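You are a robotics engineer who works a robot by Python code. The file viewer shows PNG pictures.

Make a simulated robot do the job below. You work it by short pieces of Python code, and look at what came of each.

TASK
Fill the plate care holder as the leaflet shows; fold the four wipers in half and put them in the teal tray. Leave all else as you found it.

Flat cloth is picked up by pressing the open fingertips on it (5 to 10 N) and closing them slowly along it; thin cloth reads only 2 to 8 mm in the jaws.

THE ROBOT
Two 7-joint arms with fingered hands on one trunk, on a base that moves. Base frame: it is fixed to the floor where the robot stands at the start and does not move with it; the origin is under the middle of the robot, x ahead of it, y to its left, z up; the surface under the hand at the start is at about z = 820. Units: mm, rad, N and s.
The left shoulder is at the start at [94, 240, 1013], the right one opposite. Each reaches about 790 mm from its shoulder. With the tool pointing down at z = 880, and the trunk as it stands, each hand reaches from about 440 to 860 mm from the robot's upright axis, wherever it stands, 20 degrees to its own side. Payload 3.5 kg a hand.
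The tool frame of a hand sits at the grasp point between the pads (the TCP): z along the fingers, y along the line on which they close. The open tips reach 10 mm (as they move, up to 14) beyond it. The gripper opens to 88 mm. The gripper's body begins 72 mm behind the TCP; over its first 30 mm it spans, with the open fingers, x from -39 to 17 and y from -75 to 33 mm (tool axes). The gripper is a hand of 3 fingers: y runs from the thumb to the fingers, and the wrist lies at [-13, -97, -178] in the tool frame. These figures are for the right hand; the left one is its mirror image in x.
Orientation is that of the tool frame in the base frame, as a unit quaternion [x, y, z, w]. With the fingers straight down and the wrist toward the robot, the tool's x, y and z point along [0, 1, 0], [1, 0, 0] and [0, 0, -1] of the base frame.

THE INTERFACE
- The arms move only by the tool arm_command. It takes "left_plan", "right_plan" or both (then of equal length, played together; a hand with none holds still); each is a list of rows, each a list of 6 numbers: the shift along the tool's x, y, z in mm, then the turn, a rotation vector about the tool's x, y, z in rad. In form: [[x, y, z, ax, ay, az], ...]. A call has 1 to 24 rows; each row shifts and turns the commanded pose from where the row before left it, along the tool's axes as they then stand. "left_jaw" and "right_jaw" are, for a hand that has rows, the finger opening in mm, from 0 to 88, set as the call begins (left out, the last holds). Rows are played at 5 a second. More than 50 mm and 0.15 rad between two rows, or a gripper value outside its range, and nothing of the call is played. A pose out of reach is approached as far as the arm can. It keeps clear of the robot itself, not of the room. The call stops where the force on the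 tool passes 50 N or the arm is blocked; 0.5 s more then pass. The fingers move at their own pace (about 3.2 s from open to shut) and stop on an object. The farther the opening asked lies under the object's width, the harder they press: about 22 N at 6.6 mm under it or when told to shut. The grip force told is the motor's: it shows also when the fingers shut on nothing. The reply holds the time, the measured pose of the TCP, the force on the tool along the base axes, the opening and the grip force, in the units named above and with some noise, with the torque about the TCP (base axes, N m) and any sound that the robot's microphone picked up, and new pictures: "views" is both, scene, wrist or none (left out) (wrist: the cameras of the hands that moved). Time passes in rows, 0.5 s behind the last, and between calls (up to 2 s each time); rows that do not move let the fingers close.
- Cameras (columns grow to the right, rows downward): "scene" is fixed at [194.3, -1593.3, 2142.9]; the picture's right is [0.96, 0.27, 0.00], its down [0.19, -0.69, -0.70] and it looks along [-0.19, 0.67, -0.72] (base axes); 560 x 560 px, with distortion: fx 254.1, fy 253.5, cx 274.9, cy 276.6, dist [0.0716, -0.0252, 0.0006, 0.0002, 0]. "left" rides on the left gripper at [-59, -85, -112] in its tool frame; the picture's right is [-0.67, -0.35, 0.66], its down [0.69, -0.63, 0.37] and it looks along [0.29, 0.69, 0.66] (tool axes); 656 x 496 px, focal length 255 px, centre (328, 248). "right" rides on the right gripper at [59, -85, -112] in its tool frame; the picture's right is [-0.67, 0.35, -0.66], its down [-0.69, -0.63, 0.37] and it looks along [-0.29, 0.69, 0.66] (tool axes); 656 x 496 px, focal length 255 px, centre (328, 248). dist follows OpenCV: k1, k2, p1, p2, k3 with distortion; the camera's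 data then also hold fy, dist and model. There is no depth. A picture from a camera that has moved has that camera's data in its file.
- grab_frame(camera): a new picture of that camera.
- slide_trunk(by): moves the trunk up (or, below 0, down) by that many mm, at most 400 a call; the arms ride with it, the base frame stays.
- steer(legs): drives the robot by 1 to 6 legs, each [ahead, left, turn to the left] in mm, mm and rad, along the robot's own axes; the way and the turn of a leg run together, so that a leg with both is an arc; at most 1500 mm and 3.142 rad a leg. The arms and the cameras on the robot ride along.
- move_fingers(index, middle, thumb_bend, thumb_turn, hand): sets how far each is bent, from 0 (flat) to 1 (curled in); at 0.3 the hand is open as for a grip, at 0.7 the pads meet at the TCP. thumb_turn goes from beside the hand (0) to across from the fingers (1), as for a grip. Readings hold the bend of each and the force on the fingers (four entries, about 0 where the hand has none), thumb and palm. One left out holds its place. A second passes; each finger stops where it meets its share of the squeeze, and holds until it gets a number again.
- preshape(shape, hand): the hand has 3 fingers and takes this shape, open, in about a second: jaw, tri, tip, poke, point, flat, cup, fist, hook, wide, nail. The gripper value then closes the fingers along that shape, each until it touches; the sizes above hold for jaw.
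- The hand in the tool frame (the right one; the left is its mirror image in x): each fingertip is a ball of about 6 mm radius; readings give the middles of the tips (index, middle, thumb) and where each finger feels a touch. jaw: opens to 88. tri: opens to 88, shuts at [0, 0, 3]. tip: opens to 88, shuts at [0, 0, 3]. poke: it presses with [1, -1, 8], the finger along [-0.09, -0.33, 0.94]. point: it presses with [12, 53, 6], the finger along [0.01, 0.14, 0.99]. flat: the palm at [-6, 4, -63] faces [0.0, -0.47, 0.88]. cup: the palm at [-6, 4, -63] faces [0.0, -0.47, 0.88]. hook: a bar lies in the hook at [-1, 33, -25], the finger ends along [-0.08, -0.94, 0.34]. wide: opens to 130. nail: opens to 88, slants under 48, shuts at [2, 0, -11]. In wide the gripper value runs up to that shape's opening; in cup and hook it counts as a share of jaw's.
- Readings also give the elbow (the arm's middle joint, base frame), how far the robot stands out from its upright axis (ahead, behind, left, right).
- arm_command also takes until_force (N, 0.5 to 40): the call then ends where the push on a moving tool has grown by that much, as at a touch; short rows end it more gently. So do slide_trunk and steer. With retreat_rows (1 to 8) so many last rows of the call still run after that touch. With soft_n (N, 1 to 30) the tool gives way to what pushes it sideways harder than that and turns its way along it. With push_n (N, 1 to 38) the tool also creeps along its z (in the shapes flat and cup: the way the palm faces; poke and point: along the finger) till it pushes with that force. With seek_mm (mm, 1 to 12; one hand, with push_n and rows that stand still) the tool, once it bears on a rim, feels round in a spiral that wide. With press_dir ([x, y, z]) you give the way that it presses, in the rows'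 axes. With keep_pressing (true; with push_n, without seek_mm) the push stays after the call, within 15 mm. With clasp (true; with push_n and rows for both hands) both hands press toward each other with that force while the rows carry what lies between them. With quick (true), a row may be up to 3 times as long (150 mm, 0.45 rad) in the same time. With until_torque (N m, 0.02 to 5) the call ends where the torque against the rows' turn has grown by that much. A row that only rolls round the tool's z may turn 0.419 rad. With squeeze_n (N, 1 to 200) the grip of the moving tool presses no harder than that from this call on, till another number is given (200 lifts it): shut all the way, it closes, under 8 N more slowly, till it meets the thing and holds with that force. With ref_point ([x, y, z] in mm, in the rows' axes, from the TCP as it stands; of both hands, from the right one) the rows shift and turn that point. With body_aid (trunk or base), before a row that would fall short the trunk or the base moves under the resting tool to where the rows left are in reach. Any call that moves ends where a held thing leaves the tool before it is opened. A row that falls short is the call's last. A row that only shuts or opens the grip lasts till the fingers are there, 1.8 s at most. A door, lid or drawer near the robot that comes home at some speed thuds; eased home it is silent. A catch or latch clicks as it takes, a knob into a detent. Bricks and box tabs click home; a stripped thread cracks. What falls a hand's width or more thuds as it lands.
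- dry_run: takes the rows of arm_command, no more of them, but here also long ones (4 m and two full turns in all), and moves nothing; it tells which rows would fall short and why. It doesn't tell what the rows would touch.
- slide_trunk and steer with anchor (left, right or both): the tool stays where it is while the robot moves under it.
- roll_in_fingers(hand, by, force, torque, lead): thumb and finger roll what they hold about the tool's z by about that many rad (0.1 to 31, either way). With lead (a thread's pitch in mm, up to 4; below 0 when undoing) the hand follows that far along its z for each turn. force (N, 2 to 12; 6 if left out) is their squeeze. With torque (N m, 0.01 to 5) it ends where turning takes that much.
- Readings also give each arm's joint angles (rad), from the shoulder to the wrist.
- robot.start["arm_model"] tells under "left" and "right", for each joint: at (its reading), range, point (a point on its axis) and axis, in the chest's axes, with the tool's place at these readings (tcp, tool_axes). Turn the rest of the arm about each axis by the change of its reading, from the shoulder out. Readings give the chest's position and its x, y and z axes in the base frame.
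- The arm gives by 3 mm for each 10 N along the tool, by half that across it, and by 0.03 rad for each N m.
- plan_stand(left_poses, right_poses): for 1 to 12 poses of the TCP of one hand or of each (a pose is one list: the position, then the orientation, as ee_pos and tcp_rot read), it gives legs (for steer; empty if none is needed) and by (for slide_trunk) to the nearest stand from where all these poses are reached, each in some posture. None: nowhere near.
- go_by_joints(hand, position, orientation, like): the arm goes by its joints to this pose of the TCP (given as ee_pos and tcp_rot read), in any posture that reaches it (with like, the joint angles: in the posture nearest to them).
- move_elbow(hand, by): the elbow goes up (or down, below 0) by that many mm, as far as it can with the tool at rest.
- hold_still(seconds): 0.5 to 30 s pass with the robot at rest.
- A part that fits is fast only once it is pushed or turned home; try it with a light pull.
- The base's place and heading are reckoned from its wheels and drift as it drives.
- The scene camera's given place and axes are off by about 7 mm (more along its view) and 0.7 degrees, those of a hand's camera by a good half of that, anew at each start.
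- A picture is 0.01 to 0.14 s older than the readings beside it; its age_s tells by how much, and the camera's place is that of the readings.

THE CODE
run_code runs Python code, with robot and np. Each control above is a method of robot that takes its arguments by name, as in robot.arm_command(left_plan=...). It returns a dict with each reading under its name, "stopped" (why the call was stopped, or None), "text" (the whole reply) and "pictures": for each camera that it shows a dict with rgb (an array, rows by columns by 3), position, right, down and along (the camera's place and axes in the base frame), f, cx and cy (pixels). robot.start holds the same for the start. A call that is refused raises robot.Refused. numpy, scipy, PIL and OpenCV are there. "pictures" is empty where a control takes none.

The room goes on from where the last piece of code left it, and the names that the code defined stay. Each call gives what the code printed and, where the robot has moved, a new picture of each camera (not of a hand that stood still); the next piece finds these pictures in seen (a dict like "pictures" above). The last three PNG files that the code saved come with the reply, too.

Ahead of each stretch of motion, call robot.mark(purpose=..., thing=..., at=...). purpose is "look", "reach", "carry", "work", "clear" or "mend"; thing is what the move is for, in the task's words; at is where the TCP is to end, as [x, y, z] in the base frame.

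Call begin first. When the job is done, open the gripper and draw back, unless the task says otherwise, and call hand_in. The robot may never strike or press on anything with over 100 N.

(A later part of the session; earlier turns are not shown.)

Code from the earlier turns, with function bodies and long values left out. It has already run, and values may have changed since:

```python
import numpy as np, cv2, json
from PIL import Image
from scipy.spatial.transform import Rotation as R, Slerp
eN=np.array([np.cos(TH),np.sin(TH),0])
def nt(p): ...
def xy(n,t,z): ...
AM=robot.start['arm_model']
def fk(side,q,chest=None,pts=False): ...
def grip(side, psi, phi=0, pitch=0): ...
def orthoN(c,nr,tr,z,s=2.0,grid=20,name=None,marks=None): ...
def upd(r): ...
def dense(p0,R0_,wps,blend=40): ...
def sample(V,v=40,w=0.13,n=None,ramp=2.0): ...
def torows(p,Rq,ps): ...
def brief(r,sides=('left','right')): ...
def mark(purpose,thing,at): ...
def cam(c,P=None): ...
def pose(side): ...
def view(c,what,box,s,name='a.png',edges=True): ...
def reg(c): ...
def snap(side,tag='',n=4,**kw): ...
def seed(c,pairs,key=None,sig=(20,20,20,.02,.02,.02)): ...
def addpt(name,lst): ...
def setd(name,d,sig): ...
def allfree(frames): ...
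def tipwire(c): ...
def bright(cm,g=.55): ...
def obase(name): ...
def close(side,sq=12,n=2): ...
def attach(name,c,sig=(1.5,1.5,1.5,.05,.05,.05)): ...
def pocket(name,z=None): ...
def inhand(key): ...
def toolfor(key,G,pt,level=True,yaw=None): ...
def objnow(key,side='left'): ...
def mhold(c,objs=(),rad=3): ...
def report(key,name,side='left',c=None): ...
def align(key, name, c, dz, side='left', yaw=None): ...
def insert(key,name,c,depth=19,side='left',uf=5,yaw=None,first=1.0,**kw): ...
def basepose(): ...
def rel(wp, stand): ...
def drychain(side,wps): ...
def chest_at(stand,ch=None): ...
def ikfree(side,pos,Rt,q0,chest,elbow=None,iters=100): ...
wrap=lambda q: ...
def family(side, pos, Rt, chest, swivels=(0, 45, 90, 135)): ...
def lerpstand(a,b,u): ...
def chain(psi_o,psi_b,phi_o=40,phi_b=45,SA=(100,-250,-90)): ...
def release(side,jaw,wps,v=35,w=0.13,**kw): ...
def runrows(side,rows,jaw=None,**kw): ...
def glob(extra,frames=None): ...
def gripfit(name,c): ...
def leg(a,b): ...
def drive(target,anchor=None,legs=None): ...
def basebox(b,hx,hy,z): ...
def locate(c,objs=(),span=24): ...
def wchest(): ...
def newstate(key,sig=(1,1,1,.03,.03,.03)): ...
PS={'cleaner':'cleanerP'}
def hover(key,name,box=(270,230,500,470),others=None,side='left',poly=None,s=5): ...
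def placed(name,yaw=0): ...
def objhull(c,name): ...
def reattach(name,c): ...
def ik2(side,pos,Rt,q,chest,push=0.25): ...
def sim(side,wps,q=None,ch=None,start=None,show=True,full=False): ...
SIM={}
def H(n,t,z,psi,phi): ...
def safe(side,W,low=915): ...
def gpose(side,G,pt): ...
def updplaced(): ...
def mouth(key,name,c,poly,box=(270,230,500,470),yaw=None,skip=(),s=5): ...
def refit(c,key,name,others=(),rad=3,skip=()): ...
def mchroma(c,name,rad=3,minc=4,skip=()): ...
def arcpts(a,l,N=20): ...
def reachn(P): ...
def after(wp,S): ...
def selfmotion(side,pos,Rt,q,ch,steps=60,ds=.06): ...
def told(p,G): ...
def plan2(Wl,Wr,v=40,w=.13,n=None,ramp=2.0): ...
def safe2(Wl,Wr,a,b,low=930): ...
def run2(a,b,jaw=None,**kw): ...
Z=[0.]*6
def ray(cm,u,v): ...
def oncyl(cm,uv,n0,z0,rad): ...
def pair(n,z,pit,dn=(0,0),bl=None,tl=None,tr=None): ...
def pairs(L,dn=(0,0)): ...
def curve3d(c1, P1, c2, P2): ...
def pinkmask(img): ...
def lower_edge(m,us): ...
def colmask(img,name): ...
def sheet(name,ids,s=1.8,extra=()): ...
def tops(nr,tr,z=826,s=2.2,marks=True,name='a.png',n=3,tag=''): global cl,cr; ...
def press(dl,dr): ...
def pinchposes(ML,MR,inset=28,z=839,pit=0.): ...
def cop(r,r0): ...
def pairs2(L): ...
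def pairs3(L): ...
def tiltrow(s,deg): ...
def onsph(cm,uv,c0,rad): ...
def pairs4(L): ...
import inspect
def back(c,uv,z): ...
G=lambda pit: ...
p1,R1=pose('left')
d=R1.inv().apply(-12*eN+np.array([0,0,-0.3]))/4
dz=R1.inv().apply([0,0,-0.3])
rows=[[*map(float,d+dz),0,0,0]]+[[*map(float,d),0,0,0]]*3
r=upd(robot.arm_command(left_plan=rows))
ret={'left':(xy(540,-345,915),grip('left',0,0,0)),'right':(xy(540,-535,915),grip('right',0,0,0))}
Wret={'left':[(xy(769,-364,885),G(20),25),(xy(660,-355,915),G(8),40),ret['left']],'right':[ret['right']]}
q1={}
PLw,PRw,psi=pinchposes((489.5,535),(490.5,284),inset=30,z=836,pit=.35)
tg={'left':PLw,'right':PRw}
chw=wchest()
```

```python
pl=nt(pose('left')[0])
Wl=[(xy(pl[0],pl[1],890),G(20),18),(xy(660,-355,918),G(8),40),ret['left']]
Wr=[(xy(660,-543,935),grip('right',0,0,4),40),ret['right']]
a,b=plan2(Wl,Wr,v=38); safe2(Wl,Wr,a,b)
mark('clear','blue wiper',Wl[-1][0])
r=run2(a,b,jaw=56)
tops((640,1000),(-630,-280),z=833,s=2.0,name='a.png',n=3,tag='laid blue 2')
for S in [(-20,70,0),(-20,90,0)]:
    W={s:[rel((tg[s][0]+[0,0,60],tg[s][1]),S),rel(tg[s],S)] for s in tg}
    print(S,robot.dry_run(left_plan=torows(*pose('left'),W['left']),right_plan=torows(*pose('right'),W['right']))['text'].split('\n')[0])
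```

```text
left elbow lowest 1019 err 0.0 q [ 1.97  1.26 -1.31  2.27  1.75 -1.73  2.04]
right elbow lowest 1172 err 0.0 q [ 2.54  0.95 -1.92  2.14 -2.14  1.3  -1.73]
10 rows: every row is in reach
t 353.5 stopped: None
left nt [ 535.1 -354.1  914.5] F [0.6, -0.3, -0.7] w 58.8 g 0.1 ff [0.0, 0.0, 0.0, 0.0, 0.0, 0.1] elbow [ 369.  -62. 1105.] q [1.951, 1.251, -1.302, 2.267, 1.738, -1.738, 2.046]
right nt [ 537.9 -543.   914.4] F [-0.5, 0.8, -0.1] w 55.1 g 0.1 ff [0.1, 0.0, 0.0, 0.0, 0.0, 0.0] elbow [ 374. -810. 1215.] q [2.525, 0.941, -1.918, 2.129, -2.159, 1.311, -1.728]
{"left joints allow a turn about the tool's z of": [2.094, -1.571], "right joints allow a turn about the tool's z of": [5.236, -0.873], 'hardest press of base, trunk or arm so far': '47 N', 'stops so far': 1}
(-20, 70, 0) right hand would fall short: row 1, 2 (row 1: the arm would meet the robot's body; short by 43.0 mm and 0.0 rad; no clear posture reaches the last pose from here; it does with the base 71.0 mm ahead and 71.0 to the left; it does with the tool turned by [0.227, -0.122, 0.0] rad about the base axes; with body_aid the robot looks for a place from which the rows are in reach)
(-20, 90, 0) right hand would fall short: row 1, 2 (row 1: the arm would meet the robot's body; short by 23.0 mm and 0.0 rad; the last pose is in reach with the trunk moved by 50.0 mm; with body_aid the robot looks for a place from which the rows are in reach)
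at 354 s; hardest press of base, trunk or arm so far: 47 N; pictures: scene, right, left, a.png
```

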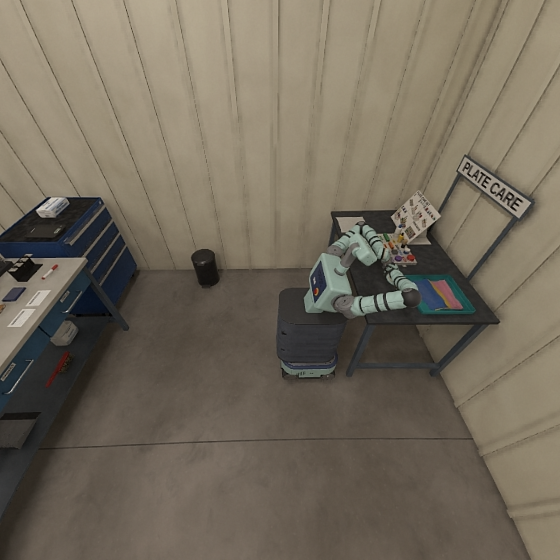

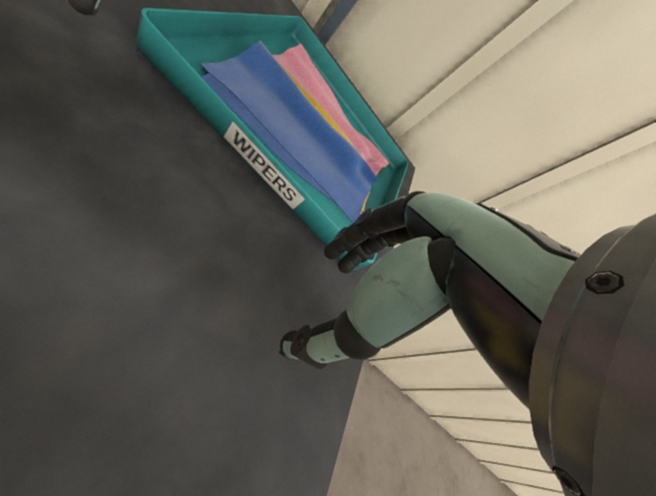

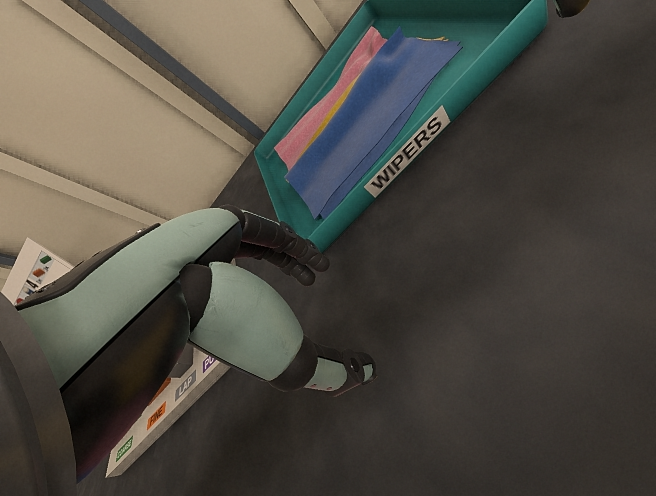

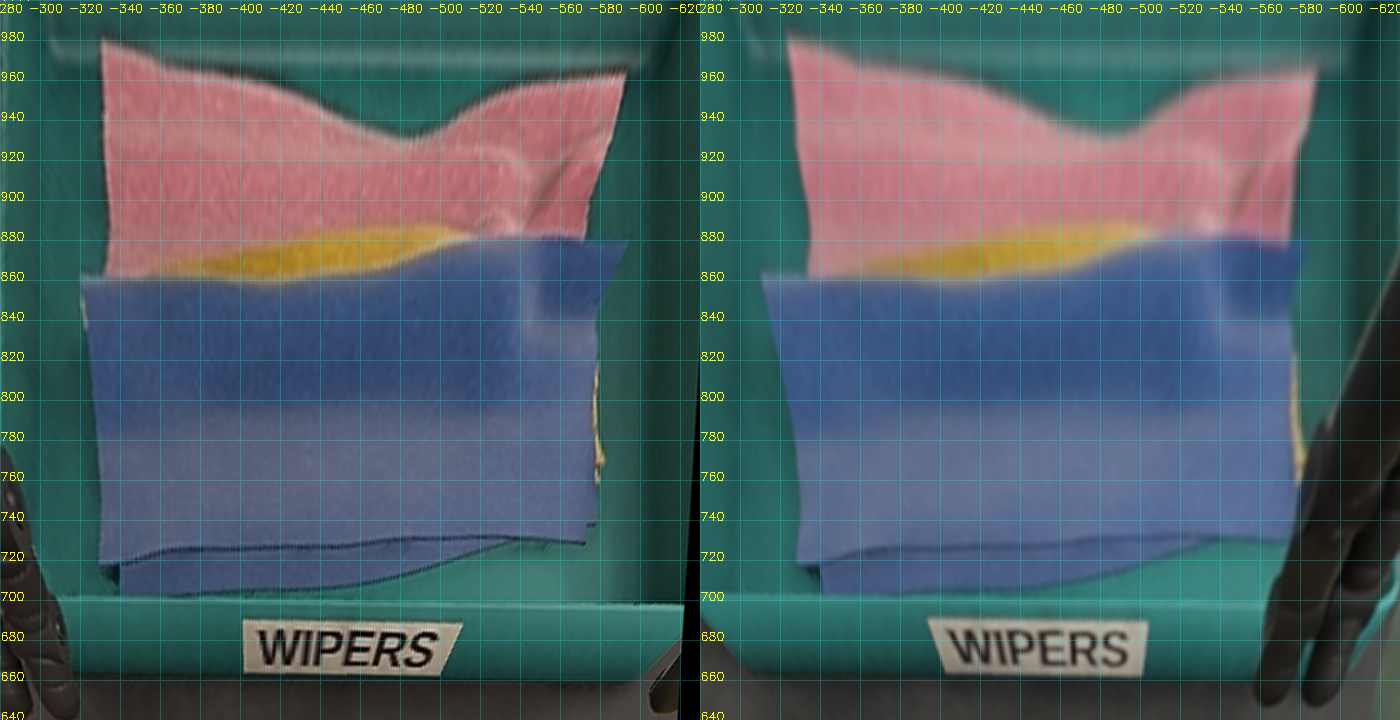

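```python
def tryS(S,verbose=False):
    W={s:[rel((tg[s][0]+[0,0,60],tg[s][1]),S),rel(tg[s],S),rel((tg[s][0]+[0,0,150],tg[s][1]),S)] for s in tg}
    tx=robot.dry_run(left_plan=torows(*pose('left'),W['left']),right_plan=torows(*pose('right'),W['right']))['text'].split('\n')[0]
    o=[]
    for s in ('left','right'):
        q=sim(s,W[s][:2],show=False); P=fk(s,q,wchest(),True)[2]; o.append(nt(after((P[3],R.identity()),S)[0]).round())
    print(S,o,tx[:110])
for S in [(-10,80,10),(-10,60,10),(-10,60,15),(-10,40,15),(0,60,20),(0,40,20),(0,20,20),(-15,20,20),(0,20,25),(0,0,25),(0,-20,25),(0,0,30),(0,-20,30)]: tryS(S)
```

```text
(-10, 80, 10) [array([ 129.,  625., 1075.]), array([ 385.,   40., 1140.])] every row is in reach
(-10, 60, 10) [array([ 122.,  606., 1077.]), array([ 376.,   36., 1131.])] every row is in reach
(-10, 60, 15) [array([ 121.,  612., 1056.]), array([ 396.,   41., 1143.])] every row is in reach
(-10, 40, 15) [array([ 115.,  593., 1058.]), array([ 388.,   37., 1134.])] every row is in reach
(0, 60, 20) [array([ 120.,  615., 1042.]), array([ 422.,   50., 1155.])] every row is in reach
(0, 40, 20) [array([ 114.,  597., 1042.]), array([ 415.,   45., 1147.])] every row is in reach
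(0, 20, 20) [array([ 109.,  578., 1043.]), array([ 406.,   40., 1139.])] every row is in reach
(-15, 20, 20) [array([ 108.,  575., 1037.]), array([ 395.,   37., 1135.])] every row is in reach
(0, 20, 25) [array([ 107.,  576., 1026.]), array([ 425.,   47., 1149.])] every row is in reach
(0, 0, 25) [array([ 104.,  557., 1026.]), array([ 416.,   41., 1140.])] every row is in reach
(0, -20, 25) [array([ 102.,  537., 1025.]), array([ 406.,   36., 1131.])] every row is in reach
(0, 0, 30) [array([ 103.,  550., 1013.]), array([ 434.,   49., 1151.])] every row is in reach
(0, -20, 30) [array([ 101.,  531., 1012.]), array([ 425.,   43., 1142.])] every row is in reach
at 354 s; hardest press of base, trunk or arm so far: 47 N; pictures: scene
```

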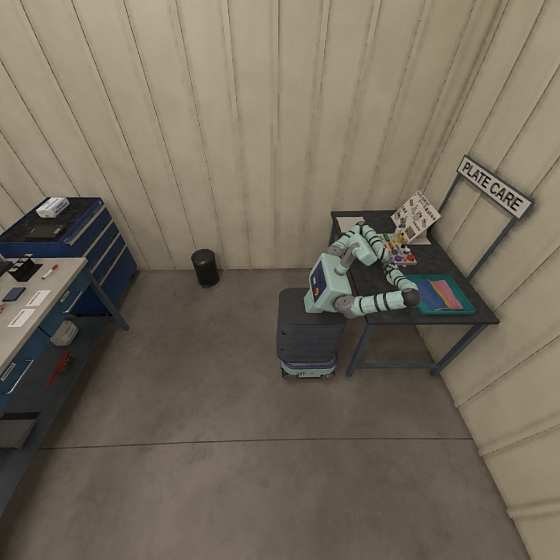

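```python
S=(-10,20,22); tryS(S)
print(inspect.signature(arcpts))
L=leg(basepose(),S); P=arcpts(basepose(),L); print('max reach',reachn(P).max())
assert reachn(P).max()<295
mark('reach','white wiper',after(pose('left'),S)[0])
r=drive(S)
cl=snap('left','at white',n=3); cr=snap('right','at white',n=3)
print(nt(pose('left')[0]),nt(pose('right')[0]))
Image.fromarray(np.hstack([cl['rgb'],cr['rgb']]).astype(np.uint8)).save('b.png')
```

```text
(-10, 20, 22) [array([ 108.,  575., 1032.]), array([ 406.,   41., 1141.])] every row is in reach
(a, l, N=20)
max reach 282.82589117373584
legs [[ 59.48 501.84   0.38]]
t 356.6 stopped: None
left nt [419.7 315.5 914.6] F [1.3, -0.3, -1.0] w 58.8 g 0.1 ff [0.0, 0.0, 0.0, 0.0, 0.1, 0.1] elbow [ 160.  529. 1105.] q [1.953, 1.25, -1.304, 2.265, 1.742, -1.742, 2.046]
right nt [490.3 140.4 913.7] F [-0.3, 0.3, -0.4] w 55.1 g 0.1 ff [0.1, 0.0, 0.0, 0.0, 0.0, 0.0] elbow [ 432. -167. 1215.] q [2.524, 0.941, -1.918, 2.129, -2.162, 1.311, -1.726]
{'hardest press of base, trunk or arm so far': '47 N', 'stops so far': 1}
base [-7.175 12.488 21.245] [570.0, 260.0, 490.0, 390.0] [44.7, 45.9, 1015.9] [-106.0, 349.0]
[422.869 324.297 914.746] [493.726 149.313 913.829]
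at 357 s; hardest press of base, trunk or arm so far: 47 N; pictures: scene, right, left, b.png
```

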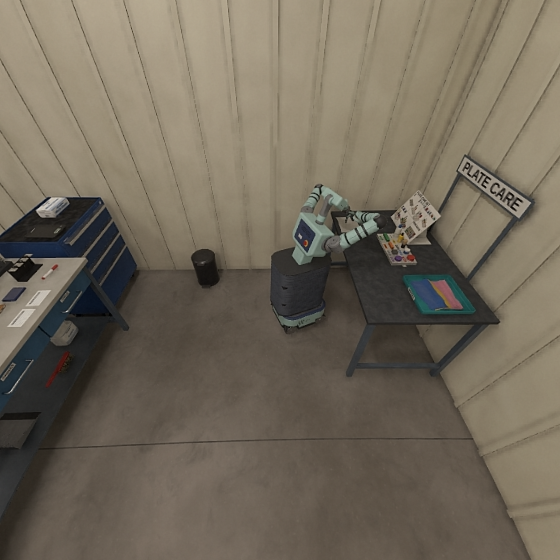

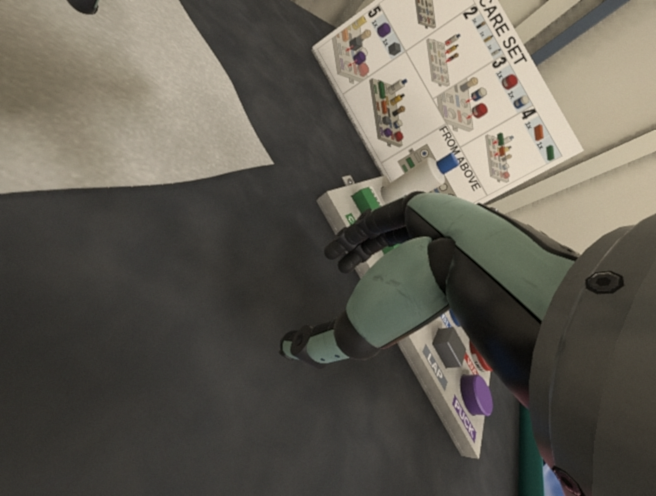

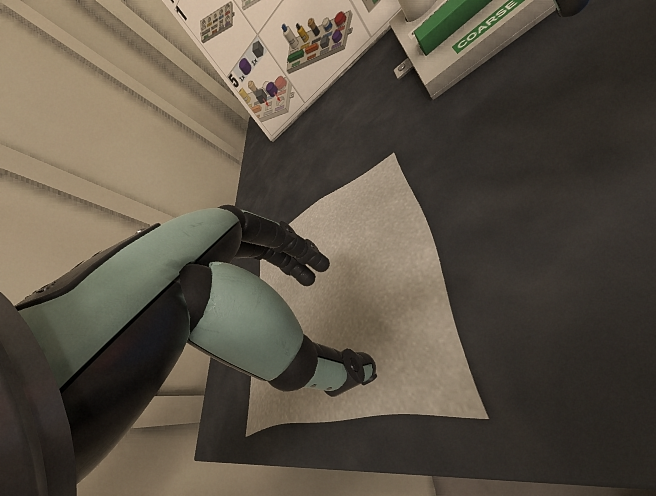

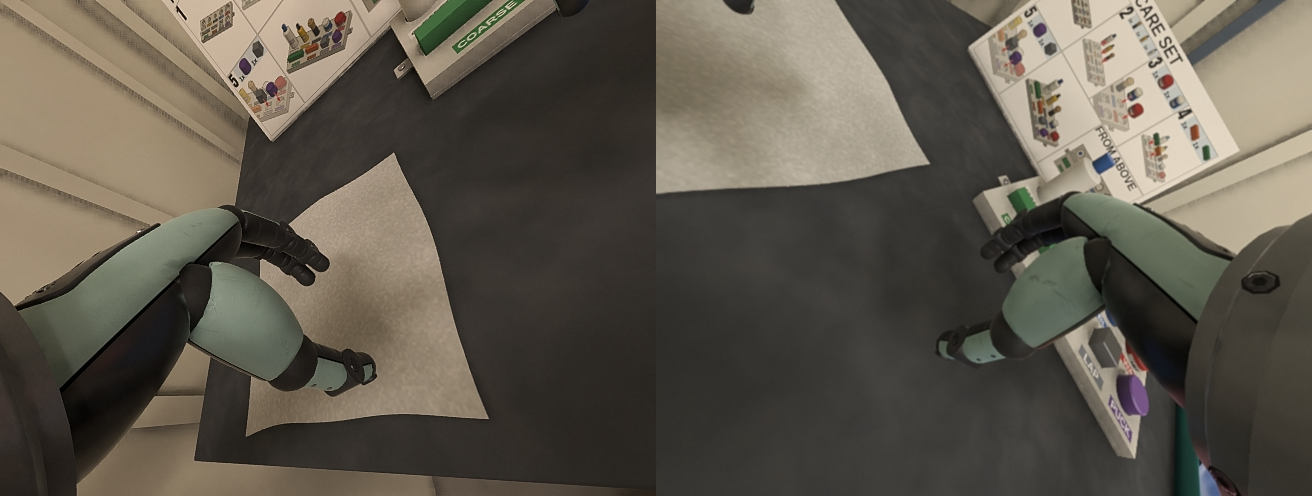

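```python
print('before',back(cl,(394,153),826),back(cl,(489,418),826),back(cl,(246,436),826),back(cr,(273,163),826))
locate(cr,list(PS),24)
view(cr,['holder'],(280,140,520,480),3,'b.png')
print('after FR',back(cl,(394,153),826),'NR',back(cl,(489,418),826),'NL',back(cl,(246,436),826),'FR(r)',back(cr,(273,163),826))
Image.fromarray(np.hstack([orthoN(cam(c),(320,700),(180,600),825,1.7,20) for c in (cl,cr)])).save('a.png')
```

```text
before [609.  284.5 826. ] [362.  286.2 826. ] [361.3 530.9 826. ] [610.9 284.8 826. ]
located 114 st12 [ 3.801 15.197 -0.179 -0.    -0.     0.007] fr [-0.107  0.055  0.111 -0.001 -0.001 -0.   ] med px 0.15089579103610826 base [-2.89  12.202 21.559]
after FR [611.4 287.7 826. ] NR [364.9 288.1 826. ] NL [362.9 532.3 826. ] FR(r) [612.8 287.6 826. ]
at 357 s; hardest press of base, trunk or arm so far: 47 N; pictures: b.png, a.png
```

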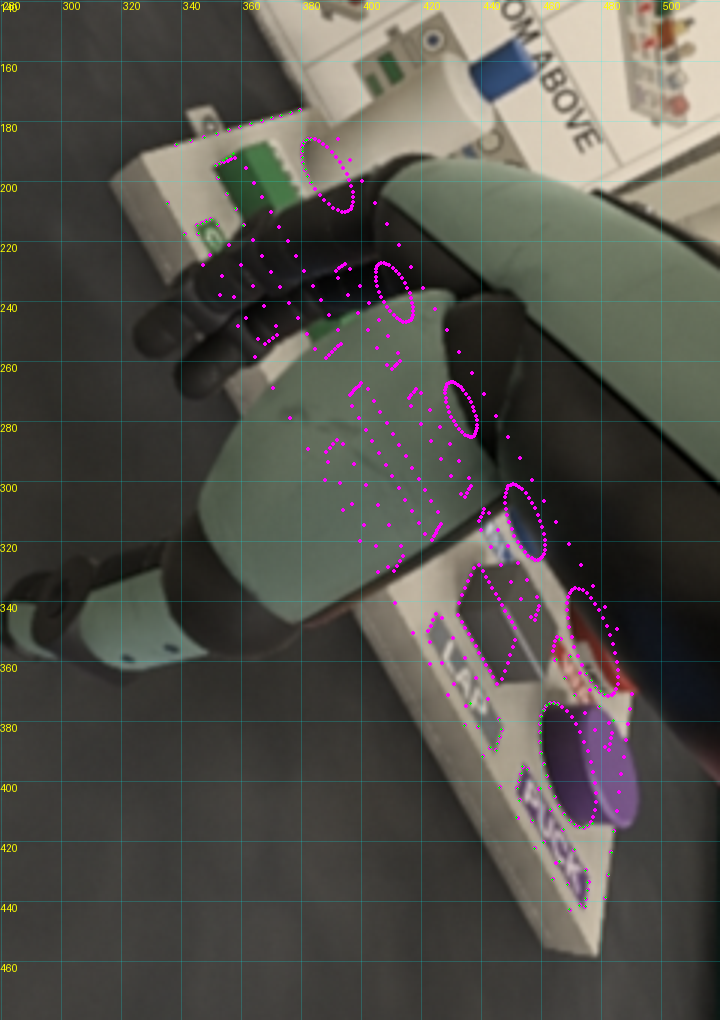

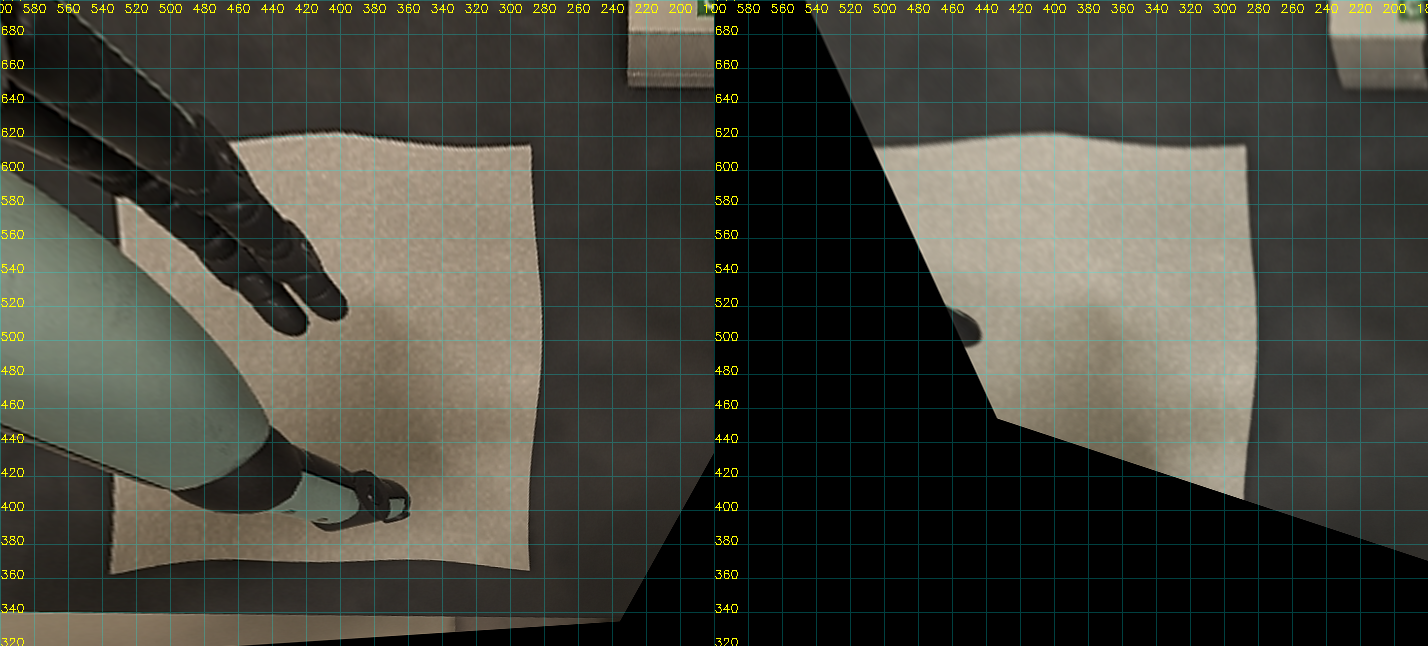

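```python
PLw,PRw,psi=pinchposes((490,531.5),(491.3,282),inset=30,z=836,pit=.35)
Wl=[(PLw[0]+[0,0,55],PLw[1],35),PLw]; Wr=[(PRw[0]+[0,0,55],PRw[1],35),PRw]
a,b=plan2(Wl,Wr,v=34); safe2(Wl,Wr,a,b)
for s,W in (('left',Wl),('right',Wr)): sim(s,W)
mark('reach','white wiper',PLw[0])
r0=run2(a+[Z],b+[Z])
print(nt(pose('left')[0]),nt(pose('right')[0]))
r=run2([Z]*6,[Z]*6,push_n=7); cop(r,r0)
print(nt(pose('left')[0]),nt(pose('right')[0]))
tops((340,660),(250,570),z=825,s=2.2,name='a.png',n=3,tag='press white')
```

```text
left elbow lowest 1037 err 0.0 q [ 1.5   1.4  -1.15  1.73  1.67 -1.02  0.69]
right elbow lowest 1139 err 0.0 q [ 2.37  0.24 -1.91  1.38 -2.06  1.51 -1.57]
9 rows: every row is in reach
sim [490. 502. 891.] err 0.0 q [ 1.6   1.42 -1.13  1.72  1.8  -1.15  0.68] elbow [ 107.  568. 1058.] lowest 1058
sim [490. 502. 836.] err 0.0 q [ 1.5   1.4  -1.15  1.73  1.67 -1.02  0.69] elbow [ 108.  570. 1037.] lowest 1037
sim [491. 312. 891.] err 0.0 q [ 2.46  0.29 -1.87  1.37 -2.    1.56 -1.68] elbow [ 401.   27. 1169.] lowest 1169
sim [491. 312. 836.] err 0.0 q [ 2.37  0.24 -1.91  1.38 -2.06  1.51 -1.57] elbow [ 409.   38. 1139.] lowest 1139
t 358.8 stopped: None
left nt [484.7 491.7 835.2] F [0.6, 0.9, -0.9] w 58.8 g 0.0 ff [0.0, 0.0, 0.1, 0.0, 0.0, 0.0] elbow [ 102.  564. 1034.] q [1.484, 1.391, -1.131, 1.73, 1.656, -1.035, 0.691]
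right nt [484.  302.3 836.3] F [0.0, -0.2, -0.1] w 55.1 g 0.0 ff [0.0, 0.0, 0.0, 0.0, 0.0, 0.0] elbow [ 399.   27. 1141.] q [2.374, 0.248, -1.909, 1.393, -2.066, 1.499, -1.566]
{"left joints allow a turn about the tool's z of": [1.745, -1.745], "right joints allow a turn about the tool's z of": [0.0, -1.396], 'hardest press of base, trunk or arm so far': '47 N', 'stops so far': 1}
[489.384 503.222 834.964] [490.008 313.851 836.086]
t 360.5 stopped: None
left nt [484.3 490.5 830.7] F [-0.1, 0.2, 7.9] w 53.0 g 0.9 ff [0.0, 0.1, 0.1, 0.0, 0.0, 0.0] elbow [ 104.  563. 1031.] q [1.473, 1.382, -1.133, 1.721, 1.644, -1.026, 0.689]
right nt [484.3 301.2 830.3] F [1.1, -0.4, 8.3] w 55.1 g 0.0 ff [0.0, 0.0, 0.0, 0.0, 0.0, 0.0] elbow [ 401.   29. 1136.] q [2.356, 0.241, -1.915, 1.382, -2.072, 1.491, -1.56]
{'left_mean force': [-0.19, 0.2, 5.24], 'right_mean force': [0.76, 0.04, 4.84], "left joints allow a turn about the tool's z of": [1.92, -1.745], "right joints allow a turn about the tool's z of": [0.0, -1.396], 'hardest press of base, trunk or arm so far': '47 N', 'stops so far': 1}
left dF [-0.9 -0.5  8.8] dT [0.14 0.1  0.11] centre of push n,t [-12.  16.] tool z [ 0.008 -0.001 -1.   ] [[-4.4, 29.4, 2.4], [8.3, 30.5, 3.3], [0.9, -34.9, 4.0]]
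right dF [ 1.  -0.5  8.4] dT [-0.05  0.05 -0.13] centre of push n,t [-6. -6.] tool z [ 0.007  0.    -1.   ] [[4.7, 34.6, 3.5], [-8.9, 33.9, 2.6], [0.7, -33.3, 2.0]]
[488.946 502.1   830.464] [490.297 312.721 830.086]
at 361 s; hardest press of base, trunk or arm so far: 47 N; pictures: scene, right, left, a.png
```

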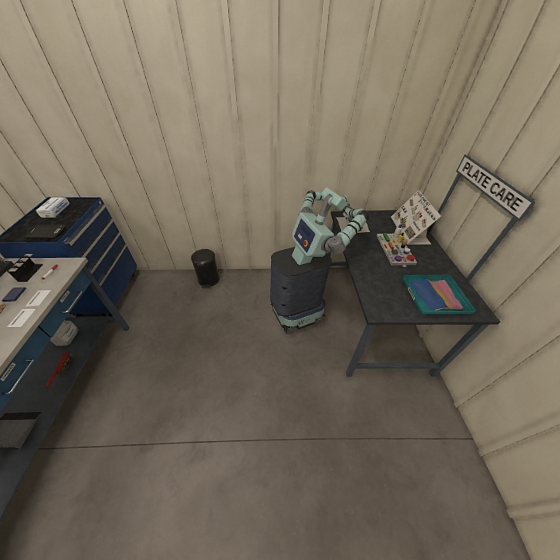

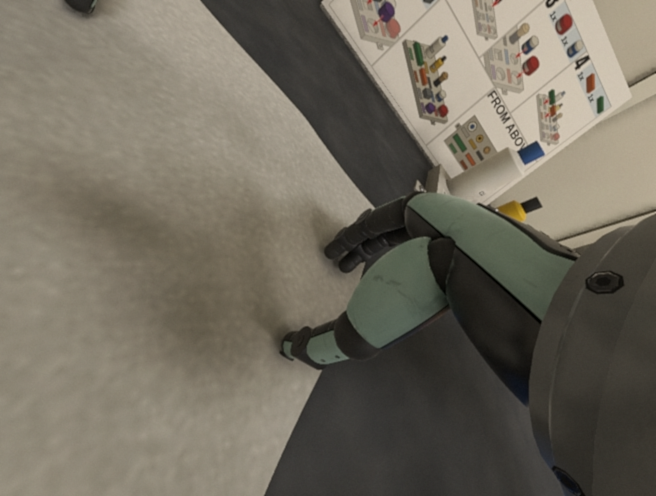

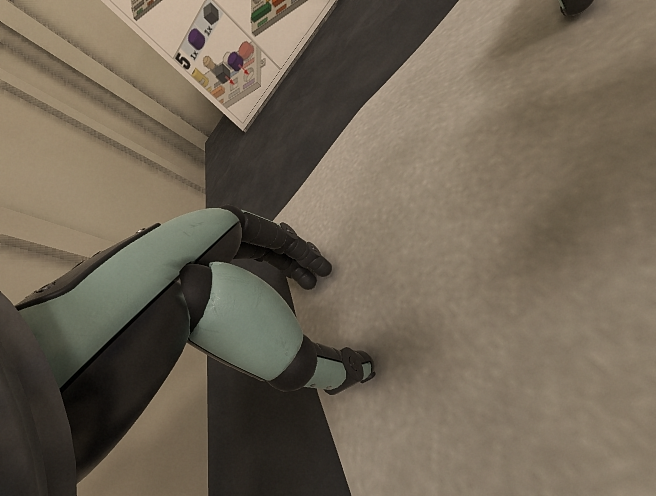

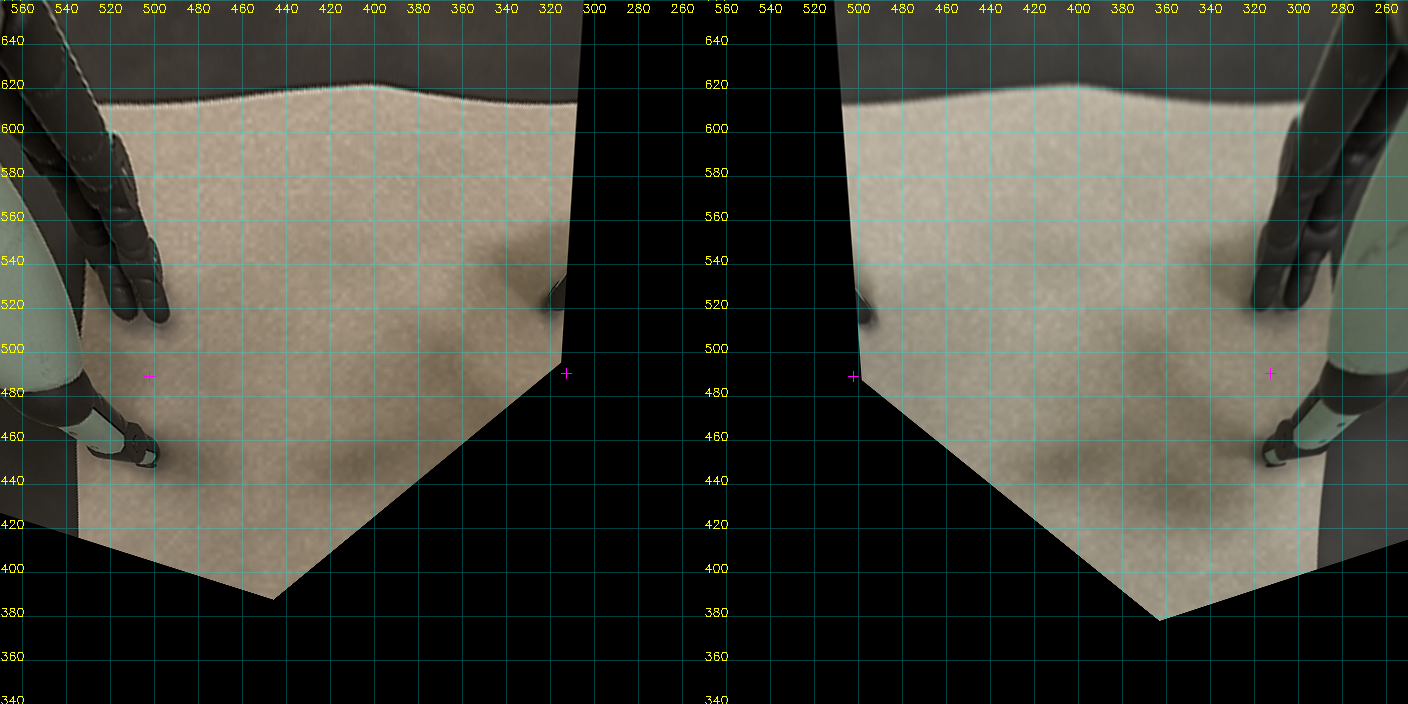

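```python
mark('work','white wiper',pose('left')[0])
r=run2([Z]*4,[Z]*4,jaw=0,push_n=6.5,squeeze_n=20); cop(r,r0)
print(nt(pose('left')[0]),nt(pose('right')[0]))
tops((340,660),(250,570),z=825,s=2.2,name='a.png',n=3,tag='pinch white')
```

```text
t 363.4 stopped: None
left nt [485.2 491.1 830.2] F [2.7, 1.1, 6.2] w 6.5 g 20.3 ff [0.0, 0.0, 0.0, 0.0, 0.1, 0.0] elbow [ 103.  563. 1031.] q [1.47, 1.384, -1.129, 1.724, 1.637, -1.018, 0.691]
right nt [484.  303.1 829.1] F [-0.5, 2.5, 8.5] w 7.7 g 19.7 ff [0.1, 0.0, 0.0, 0.0, 0.0, 0.1] elbow [ 400.   30. 1135.] q [2.356, 0.234, -1.916, 1.377, -2.072, 1.492, -1.553]
{'left_mean force': [2.37, 1.39, 6.93], 'right_mean force': [-1.59, -0.44, 5.22], "left joints allow a turn about the tool's z of": [1.92, -1.745], "right joints allow a turn about the tool's z of": [0.0, -1.396], 'hardest press of base, trunk or arm so far': '47 N', 'stops so far': 1}
left dF [ 2.1 -0.4  7.1] dT [-0.03 -0.16  0.14] centre of push n,t [22. -4.] tool z [ 0.015 -0.004 -1.   ] [[-5.9, 10.1, 3.1], [8.9, 3.9, 2.2], [-2.9, 0.3, -1.4]]
right dF [0.3 2.7 8.6] dT [-0.1  -0.14 -0.21] centre of push n,t [ 16. -12.] tool z [ 0.01   0.003 -1.   ] [[3.9, 0.8, 1.4], [-8.9, 5.1, 0.3], [-0.6, -8.9, 0.9]]
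[489.845 502.667 829.964] [489.949 314.703 828.886]
at 364 s; hardest press of base, trunk or arm so far: 47 N; pictures: scene, right, left, a.png
```

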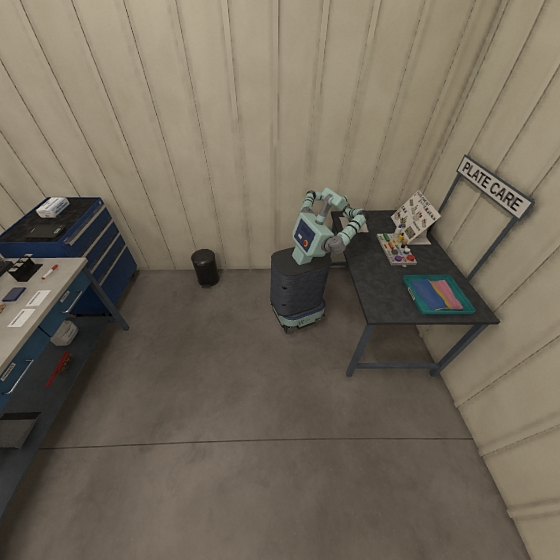

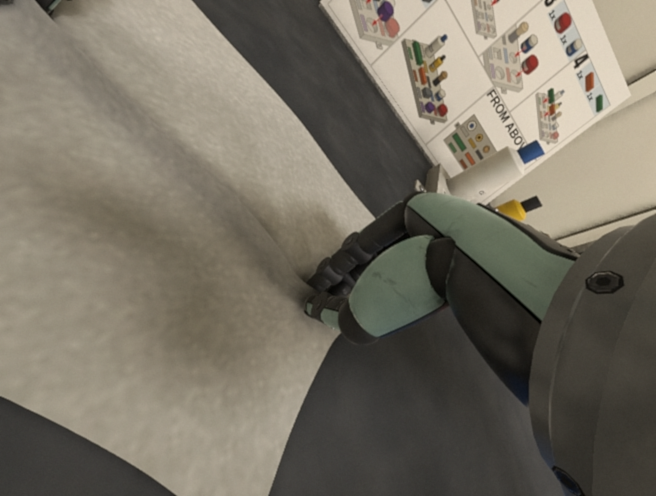

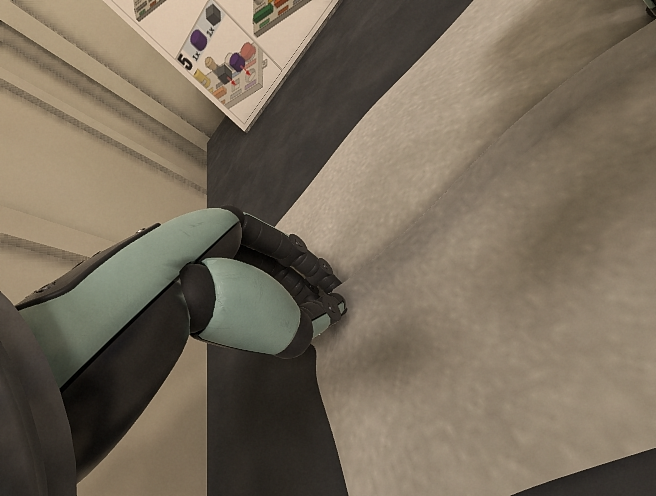

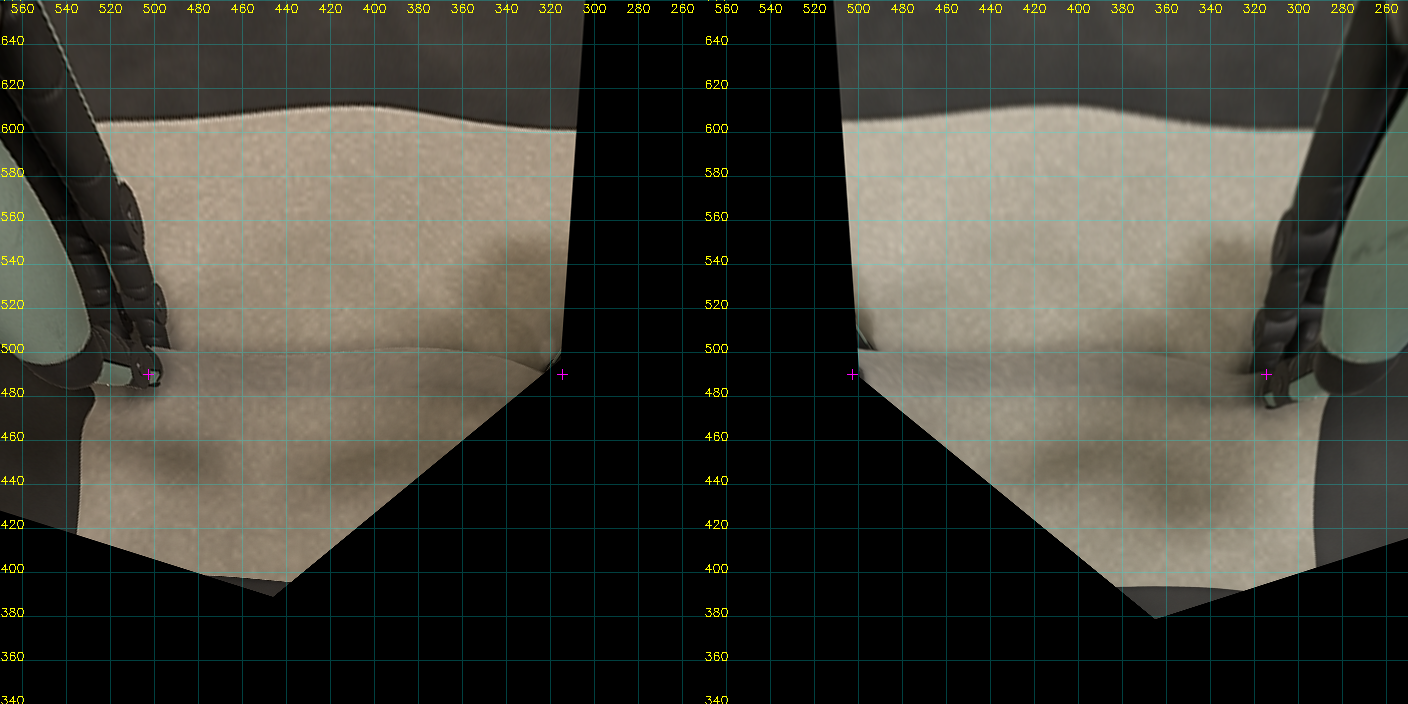

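```python
pl,pr=nt(pose('left')[0]),nt(pose('right')[0]); SP=float(np.linalg.norm(pl[:2]-pr[:2])); b0=basepose(); hd=b0[2]; print(SP,b0)
def pairc(n,t,z,psi,pit,bl=None,sp=None):
    sp=sp or SP; u=np.array([-np.sin(np.radians(psi)),np.cos(np.radians(psi))])*sp/2; e=(bl,) if bl is not None else ()
    return (xy(n+u[0],t+u[1],z),grip('left',psi,0,pit))+e,(xy(n-u[0],t-u[1],z),grip('right',psi,0,pit))+e
c0=(pl+pr)/2; h_=np.radians(hd); c1=b0[:2]+520*np.array([np.cos(h_),np.sin(h_)])
P_=[pairc(c0[0],c0[1],965,0,0,45)]+[pairc(*(c0[:2]+(c1-c0[:2])*f),965+30*min(1,1.5*f),hd*f,0,*( (30,) if f<1 else ())) for f in (.5,1.)]
Wl=[p[0] for p in P_]; Wr=[p[1] for p in P_]
a,b=plan2(Wl,Wr,v=26); safe2(Wl,Wr,a,b)
for s,W in (('left',Wl),('right',Wr)): sim(s,W)
# spacing along the rows
def play(s,rows):
    p,Rq=pose(s); out=[]
    for x in rows: p=p+Rq.apply(x[:3]); Rq=Rq*R.from_rotvec(x[3:]); out.append(p)
    return np.array(out)
print(np.linalg.norm(play('left',a)-play('right',b),axis=1).round(1))
```

```text
187.96408873624196 [-2.794 12.173 21.559]
left elbow lowest 1037 err 0.0 q [ 2.21  1.13 -1.33  2.07  1.99 -1.83  2.03]
right elbow lowest 1145 err 0.0 q [ 2.64  1.14 -1.87  2.08 -1.98  1.39 -2.07]
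16 rows: every row is in reach
sim [490. 503. 965.] err 0.0 q [ 1.74  1.41 -1.08  1.63  1.97 -1.37  0.69] elbow [ 114.  564. 1081.] lowest 1037
sim [468. 398. 988.] err 0.0 q [ 1.95  1.35 -1.17  1.94  1.89 -1.58  1.37] elbow [ 135.  549. 1111.] lowest 1086
sim [446. 291. 995.] err 0.0 q [ 2.21  1.13 -1.33  2.07  1.99 -1.83  2.03] elbow [ 189.  502. 1157.] lowest 1116
sim [490. 315. 965.] err 0.0 q [ 2.57  0.33 -1.84  1.29 -1.9   1.65 -1.86] elbow [ 382.   18. 1203.] lowest 1145
sim [503. 214. 988.] err 0.0 q [ 2.62  0.75 -1.83  1.77 -1.96  1.52 -1.88] elbow [ 416.  -98. 1238.] lowest 1212
sim [515. 116. 995.] err 0.0 q [ 2.64  1.14 -1.87  2.08 -1.98  1.39 -2.07] elbow [ 421. -217. 1230.] lowest 1230
[188.  188.  188.  188.  187.7 185.4 182.3 180.9 180.9 181.3 182.  183.  184.3 186.  187.4 188. ]
at 364 s; hardest press of base, trunk or arm so far: 47 N; pictures: scene
```

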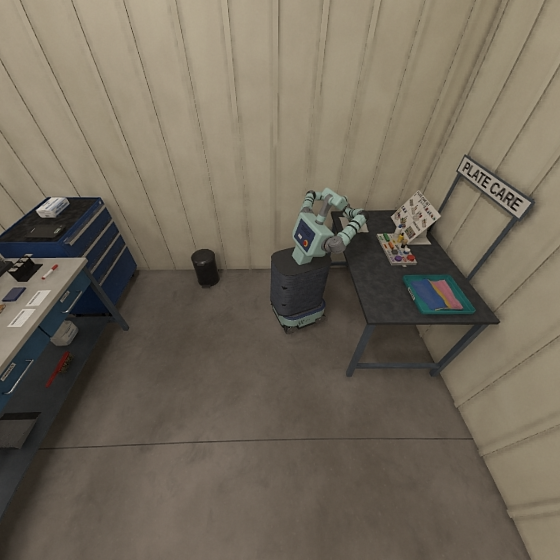

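```python
def planc(C,v=26,w=.11,ramp=2.0,n=None):
    # C: rows n,t,z,psi,pitch[,blend] of the middle between the hands
    (l,Rl),(r_,Rr)=pose('left'),pose('right'); pc=(l+r_)/2
    W=[(xy(*c[:3]),grip('left',c[3],0,c[4]))+tuple(c[5:]) for c in C]
    S_=sample(dense(pc,Rl,W,40),v,w,n,ramp); ol=Rl.inv().apply(l-pc); ol1=np.array([np.sign(ol[0])*SP/2,0,0]); dR=(Rl.inv()*Rr).as_rotvec(); N=len(S_)
    Sl=[];Sr=[]
    for i,(p,Rq) in enumerate(S_):
        f=min(1,(i+1)/min(N,6)); o=Rq.apply(ol*(1-f)+ol1*f); Sl.append((p+o,Rq)); Sr.append((p-o,Rq*R.from_rotvec(dR*(1-f))))
    a,b=torows(l,Rl,Sl),torows(r_,Rr,Sr); safe2(Sl,Sr,a,b); return a,b,Sl,Sr
SP=187.5
a,b,Sl,Sr=planc([(c0[0],c0[1],970,0,0,45),(c1[0],c1[1],995,hd,0)])
print(np.linalg.norm(play('left',a)-play('right',b),axis=1).round(1)); print(np.round([nt(p[0]) for p in Sl]))
mark('carry','white wiper',Sl[-1][0])
r=run2(a,b)
cl=snap('left','lift white',n=2); cr=snap('right','lift white',n=2)
```

```text
left elbow lowest 1032 err 0.0 q [ 2.21  1.12 -1.32  2.07  1.99 -1.83  2.03]
right elbow lowest 1137 err 0.0 q [ 2.64  1.14 -1.87  2.08 -1.98  1.39 -2.07]
15 rows: every row is in reach
[187.9 187.8 187.7 187.7 187.6 187.5 187.5 187.5 187.5 187.5 187.5 187.5 187.5 187.5 187.5]
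[[490. 503. 836.]
 [490. 503. 855.]
 [490. 503. 881.]
 [490. 503. 906.]
 [490. 502. 932.]
 [488. 494. 956.]
 [484. 474. 971.]
 [478. 449. 976.]
 [473. 423. 980.]
 [468. 397. 983.]
 [462. 371. 986.]
 [457. 344. 989.]
 [452. 317. 992.]
 [448. 297. 994.]
 [446. 290. 995.]]
t 367.0 stopped: None
left nt [441.7 277.6 991.5] F [1.6, 0.4, -1.2] w 3.6 g 20.0 ff [0.0, 0.0, 0.0, 0.0, 0.0, 0.1] elbow [ 187.  492. 1153.] q [2.192, 1.119, -1.312, 2.072, 1.997, -1.848, 2.039]
right nt [509.3 102.2 991.7] F [-2.4, 2.5, -0.2] w 0.0 g 19.9 ff [0.1, 0.1, 0.0, 0.1, 0.1, 0.0] elbow [ 411. -226. 1231.] q [2.642, 1.134, -1.878, 2.086, -1.981, 1.389, -2.058]
{"left joints allow a turn about the tool's z of": [2.094, -1.396], "right joints allow a turn about the tool's z of": [5.411, -0.698], 'hardest press of base, trunk or arm so far': '47 N', 'stops so far': 1}
at 367 s; hardest press of base, trunk or arm so far: 47 N; pictures: scene, right, left
```

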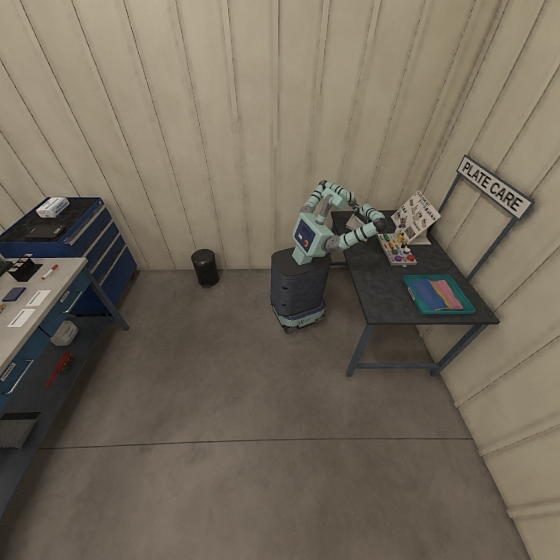

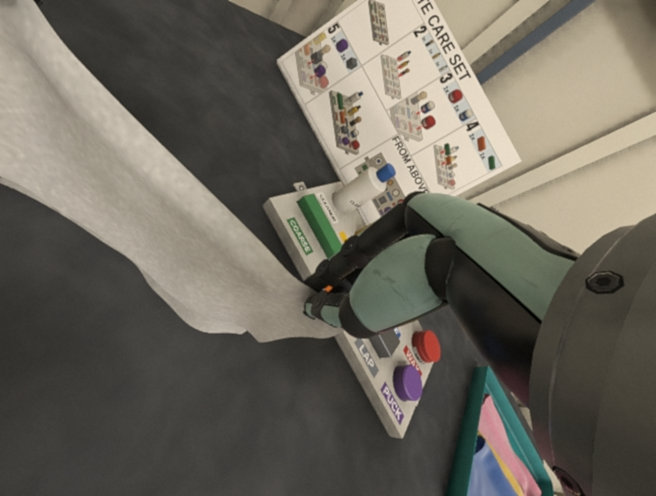

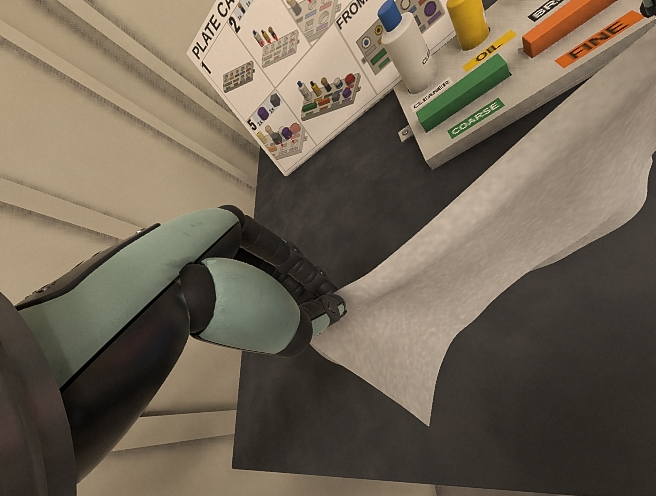

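```python
S=(35,-455,0); L=leg(basepose(),S); P=arcpts(basepose(),L); print('max reach',reachn(P).max(), max(nt(after(pose('right'),p)[0])[0] for p in P))
assert reachn(P).max()<295
mark('carry','white wiper',after(pose('left'),S)[0])
r=drive(S)
print(nt(pose('left')[0]),nt(pose('right')[0]))
tops((640,1020),(-650,-260),z=856,s=1.8,name='a.png',n=3,tag='tray white')
```

```text
max reach 287.8971952240664 570.551895696899
legs [[ -50.5  -468.67   -0.38]]
t 370.2 stopped: None
left nt [ 543.7 -369.3  991.5] F [0.1, -0.5, -1.5] w 3.6 g 19.7 ff [0.1, 0.0, 0.0, 0.0, 0.0, 0.0] elbow [ 383.  -79. 1153.] q [2.192, 1.121, -1.312, 2.072, 1.998, -1.848, 2.039]
right nt [ 544.4 -557.2  992. ] F [0.4, 0.7, 0.0] w 0.0 g 19.6 ff [0.0, 0.1, 0.0, 0.0, 0.0, 0.0] elbow [ 334. -830. 1231.] q [2.641, 1.133, -1.876, 2.082, -1.977, 1.389, -2.059]
{'hardest press of base, trunk or arm so far': '47 N', 'stops so far': 1}
base [  35.537 -459.539    0.646] [560.0, 260.0, 440.0, 440.0] [225.8, -413.0, 1015.9] [-106.0, 349.0]
[ 554.344 -357.284  991.366] [ 556.344 -545.187  991.888]
at 371 s; hardest press of base, trunk or arm so far: 47 N; pictures: scene, right, left, a.png
```

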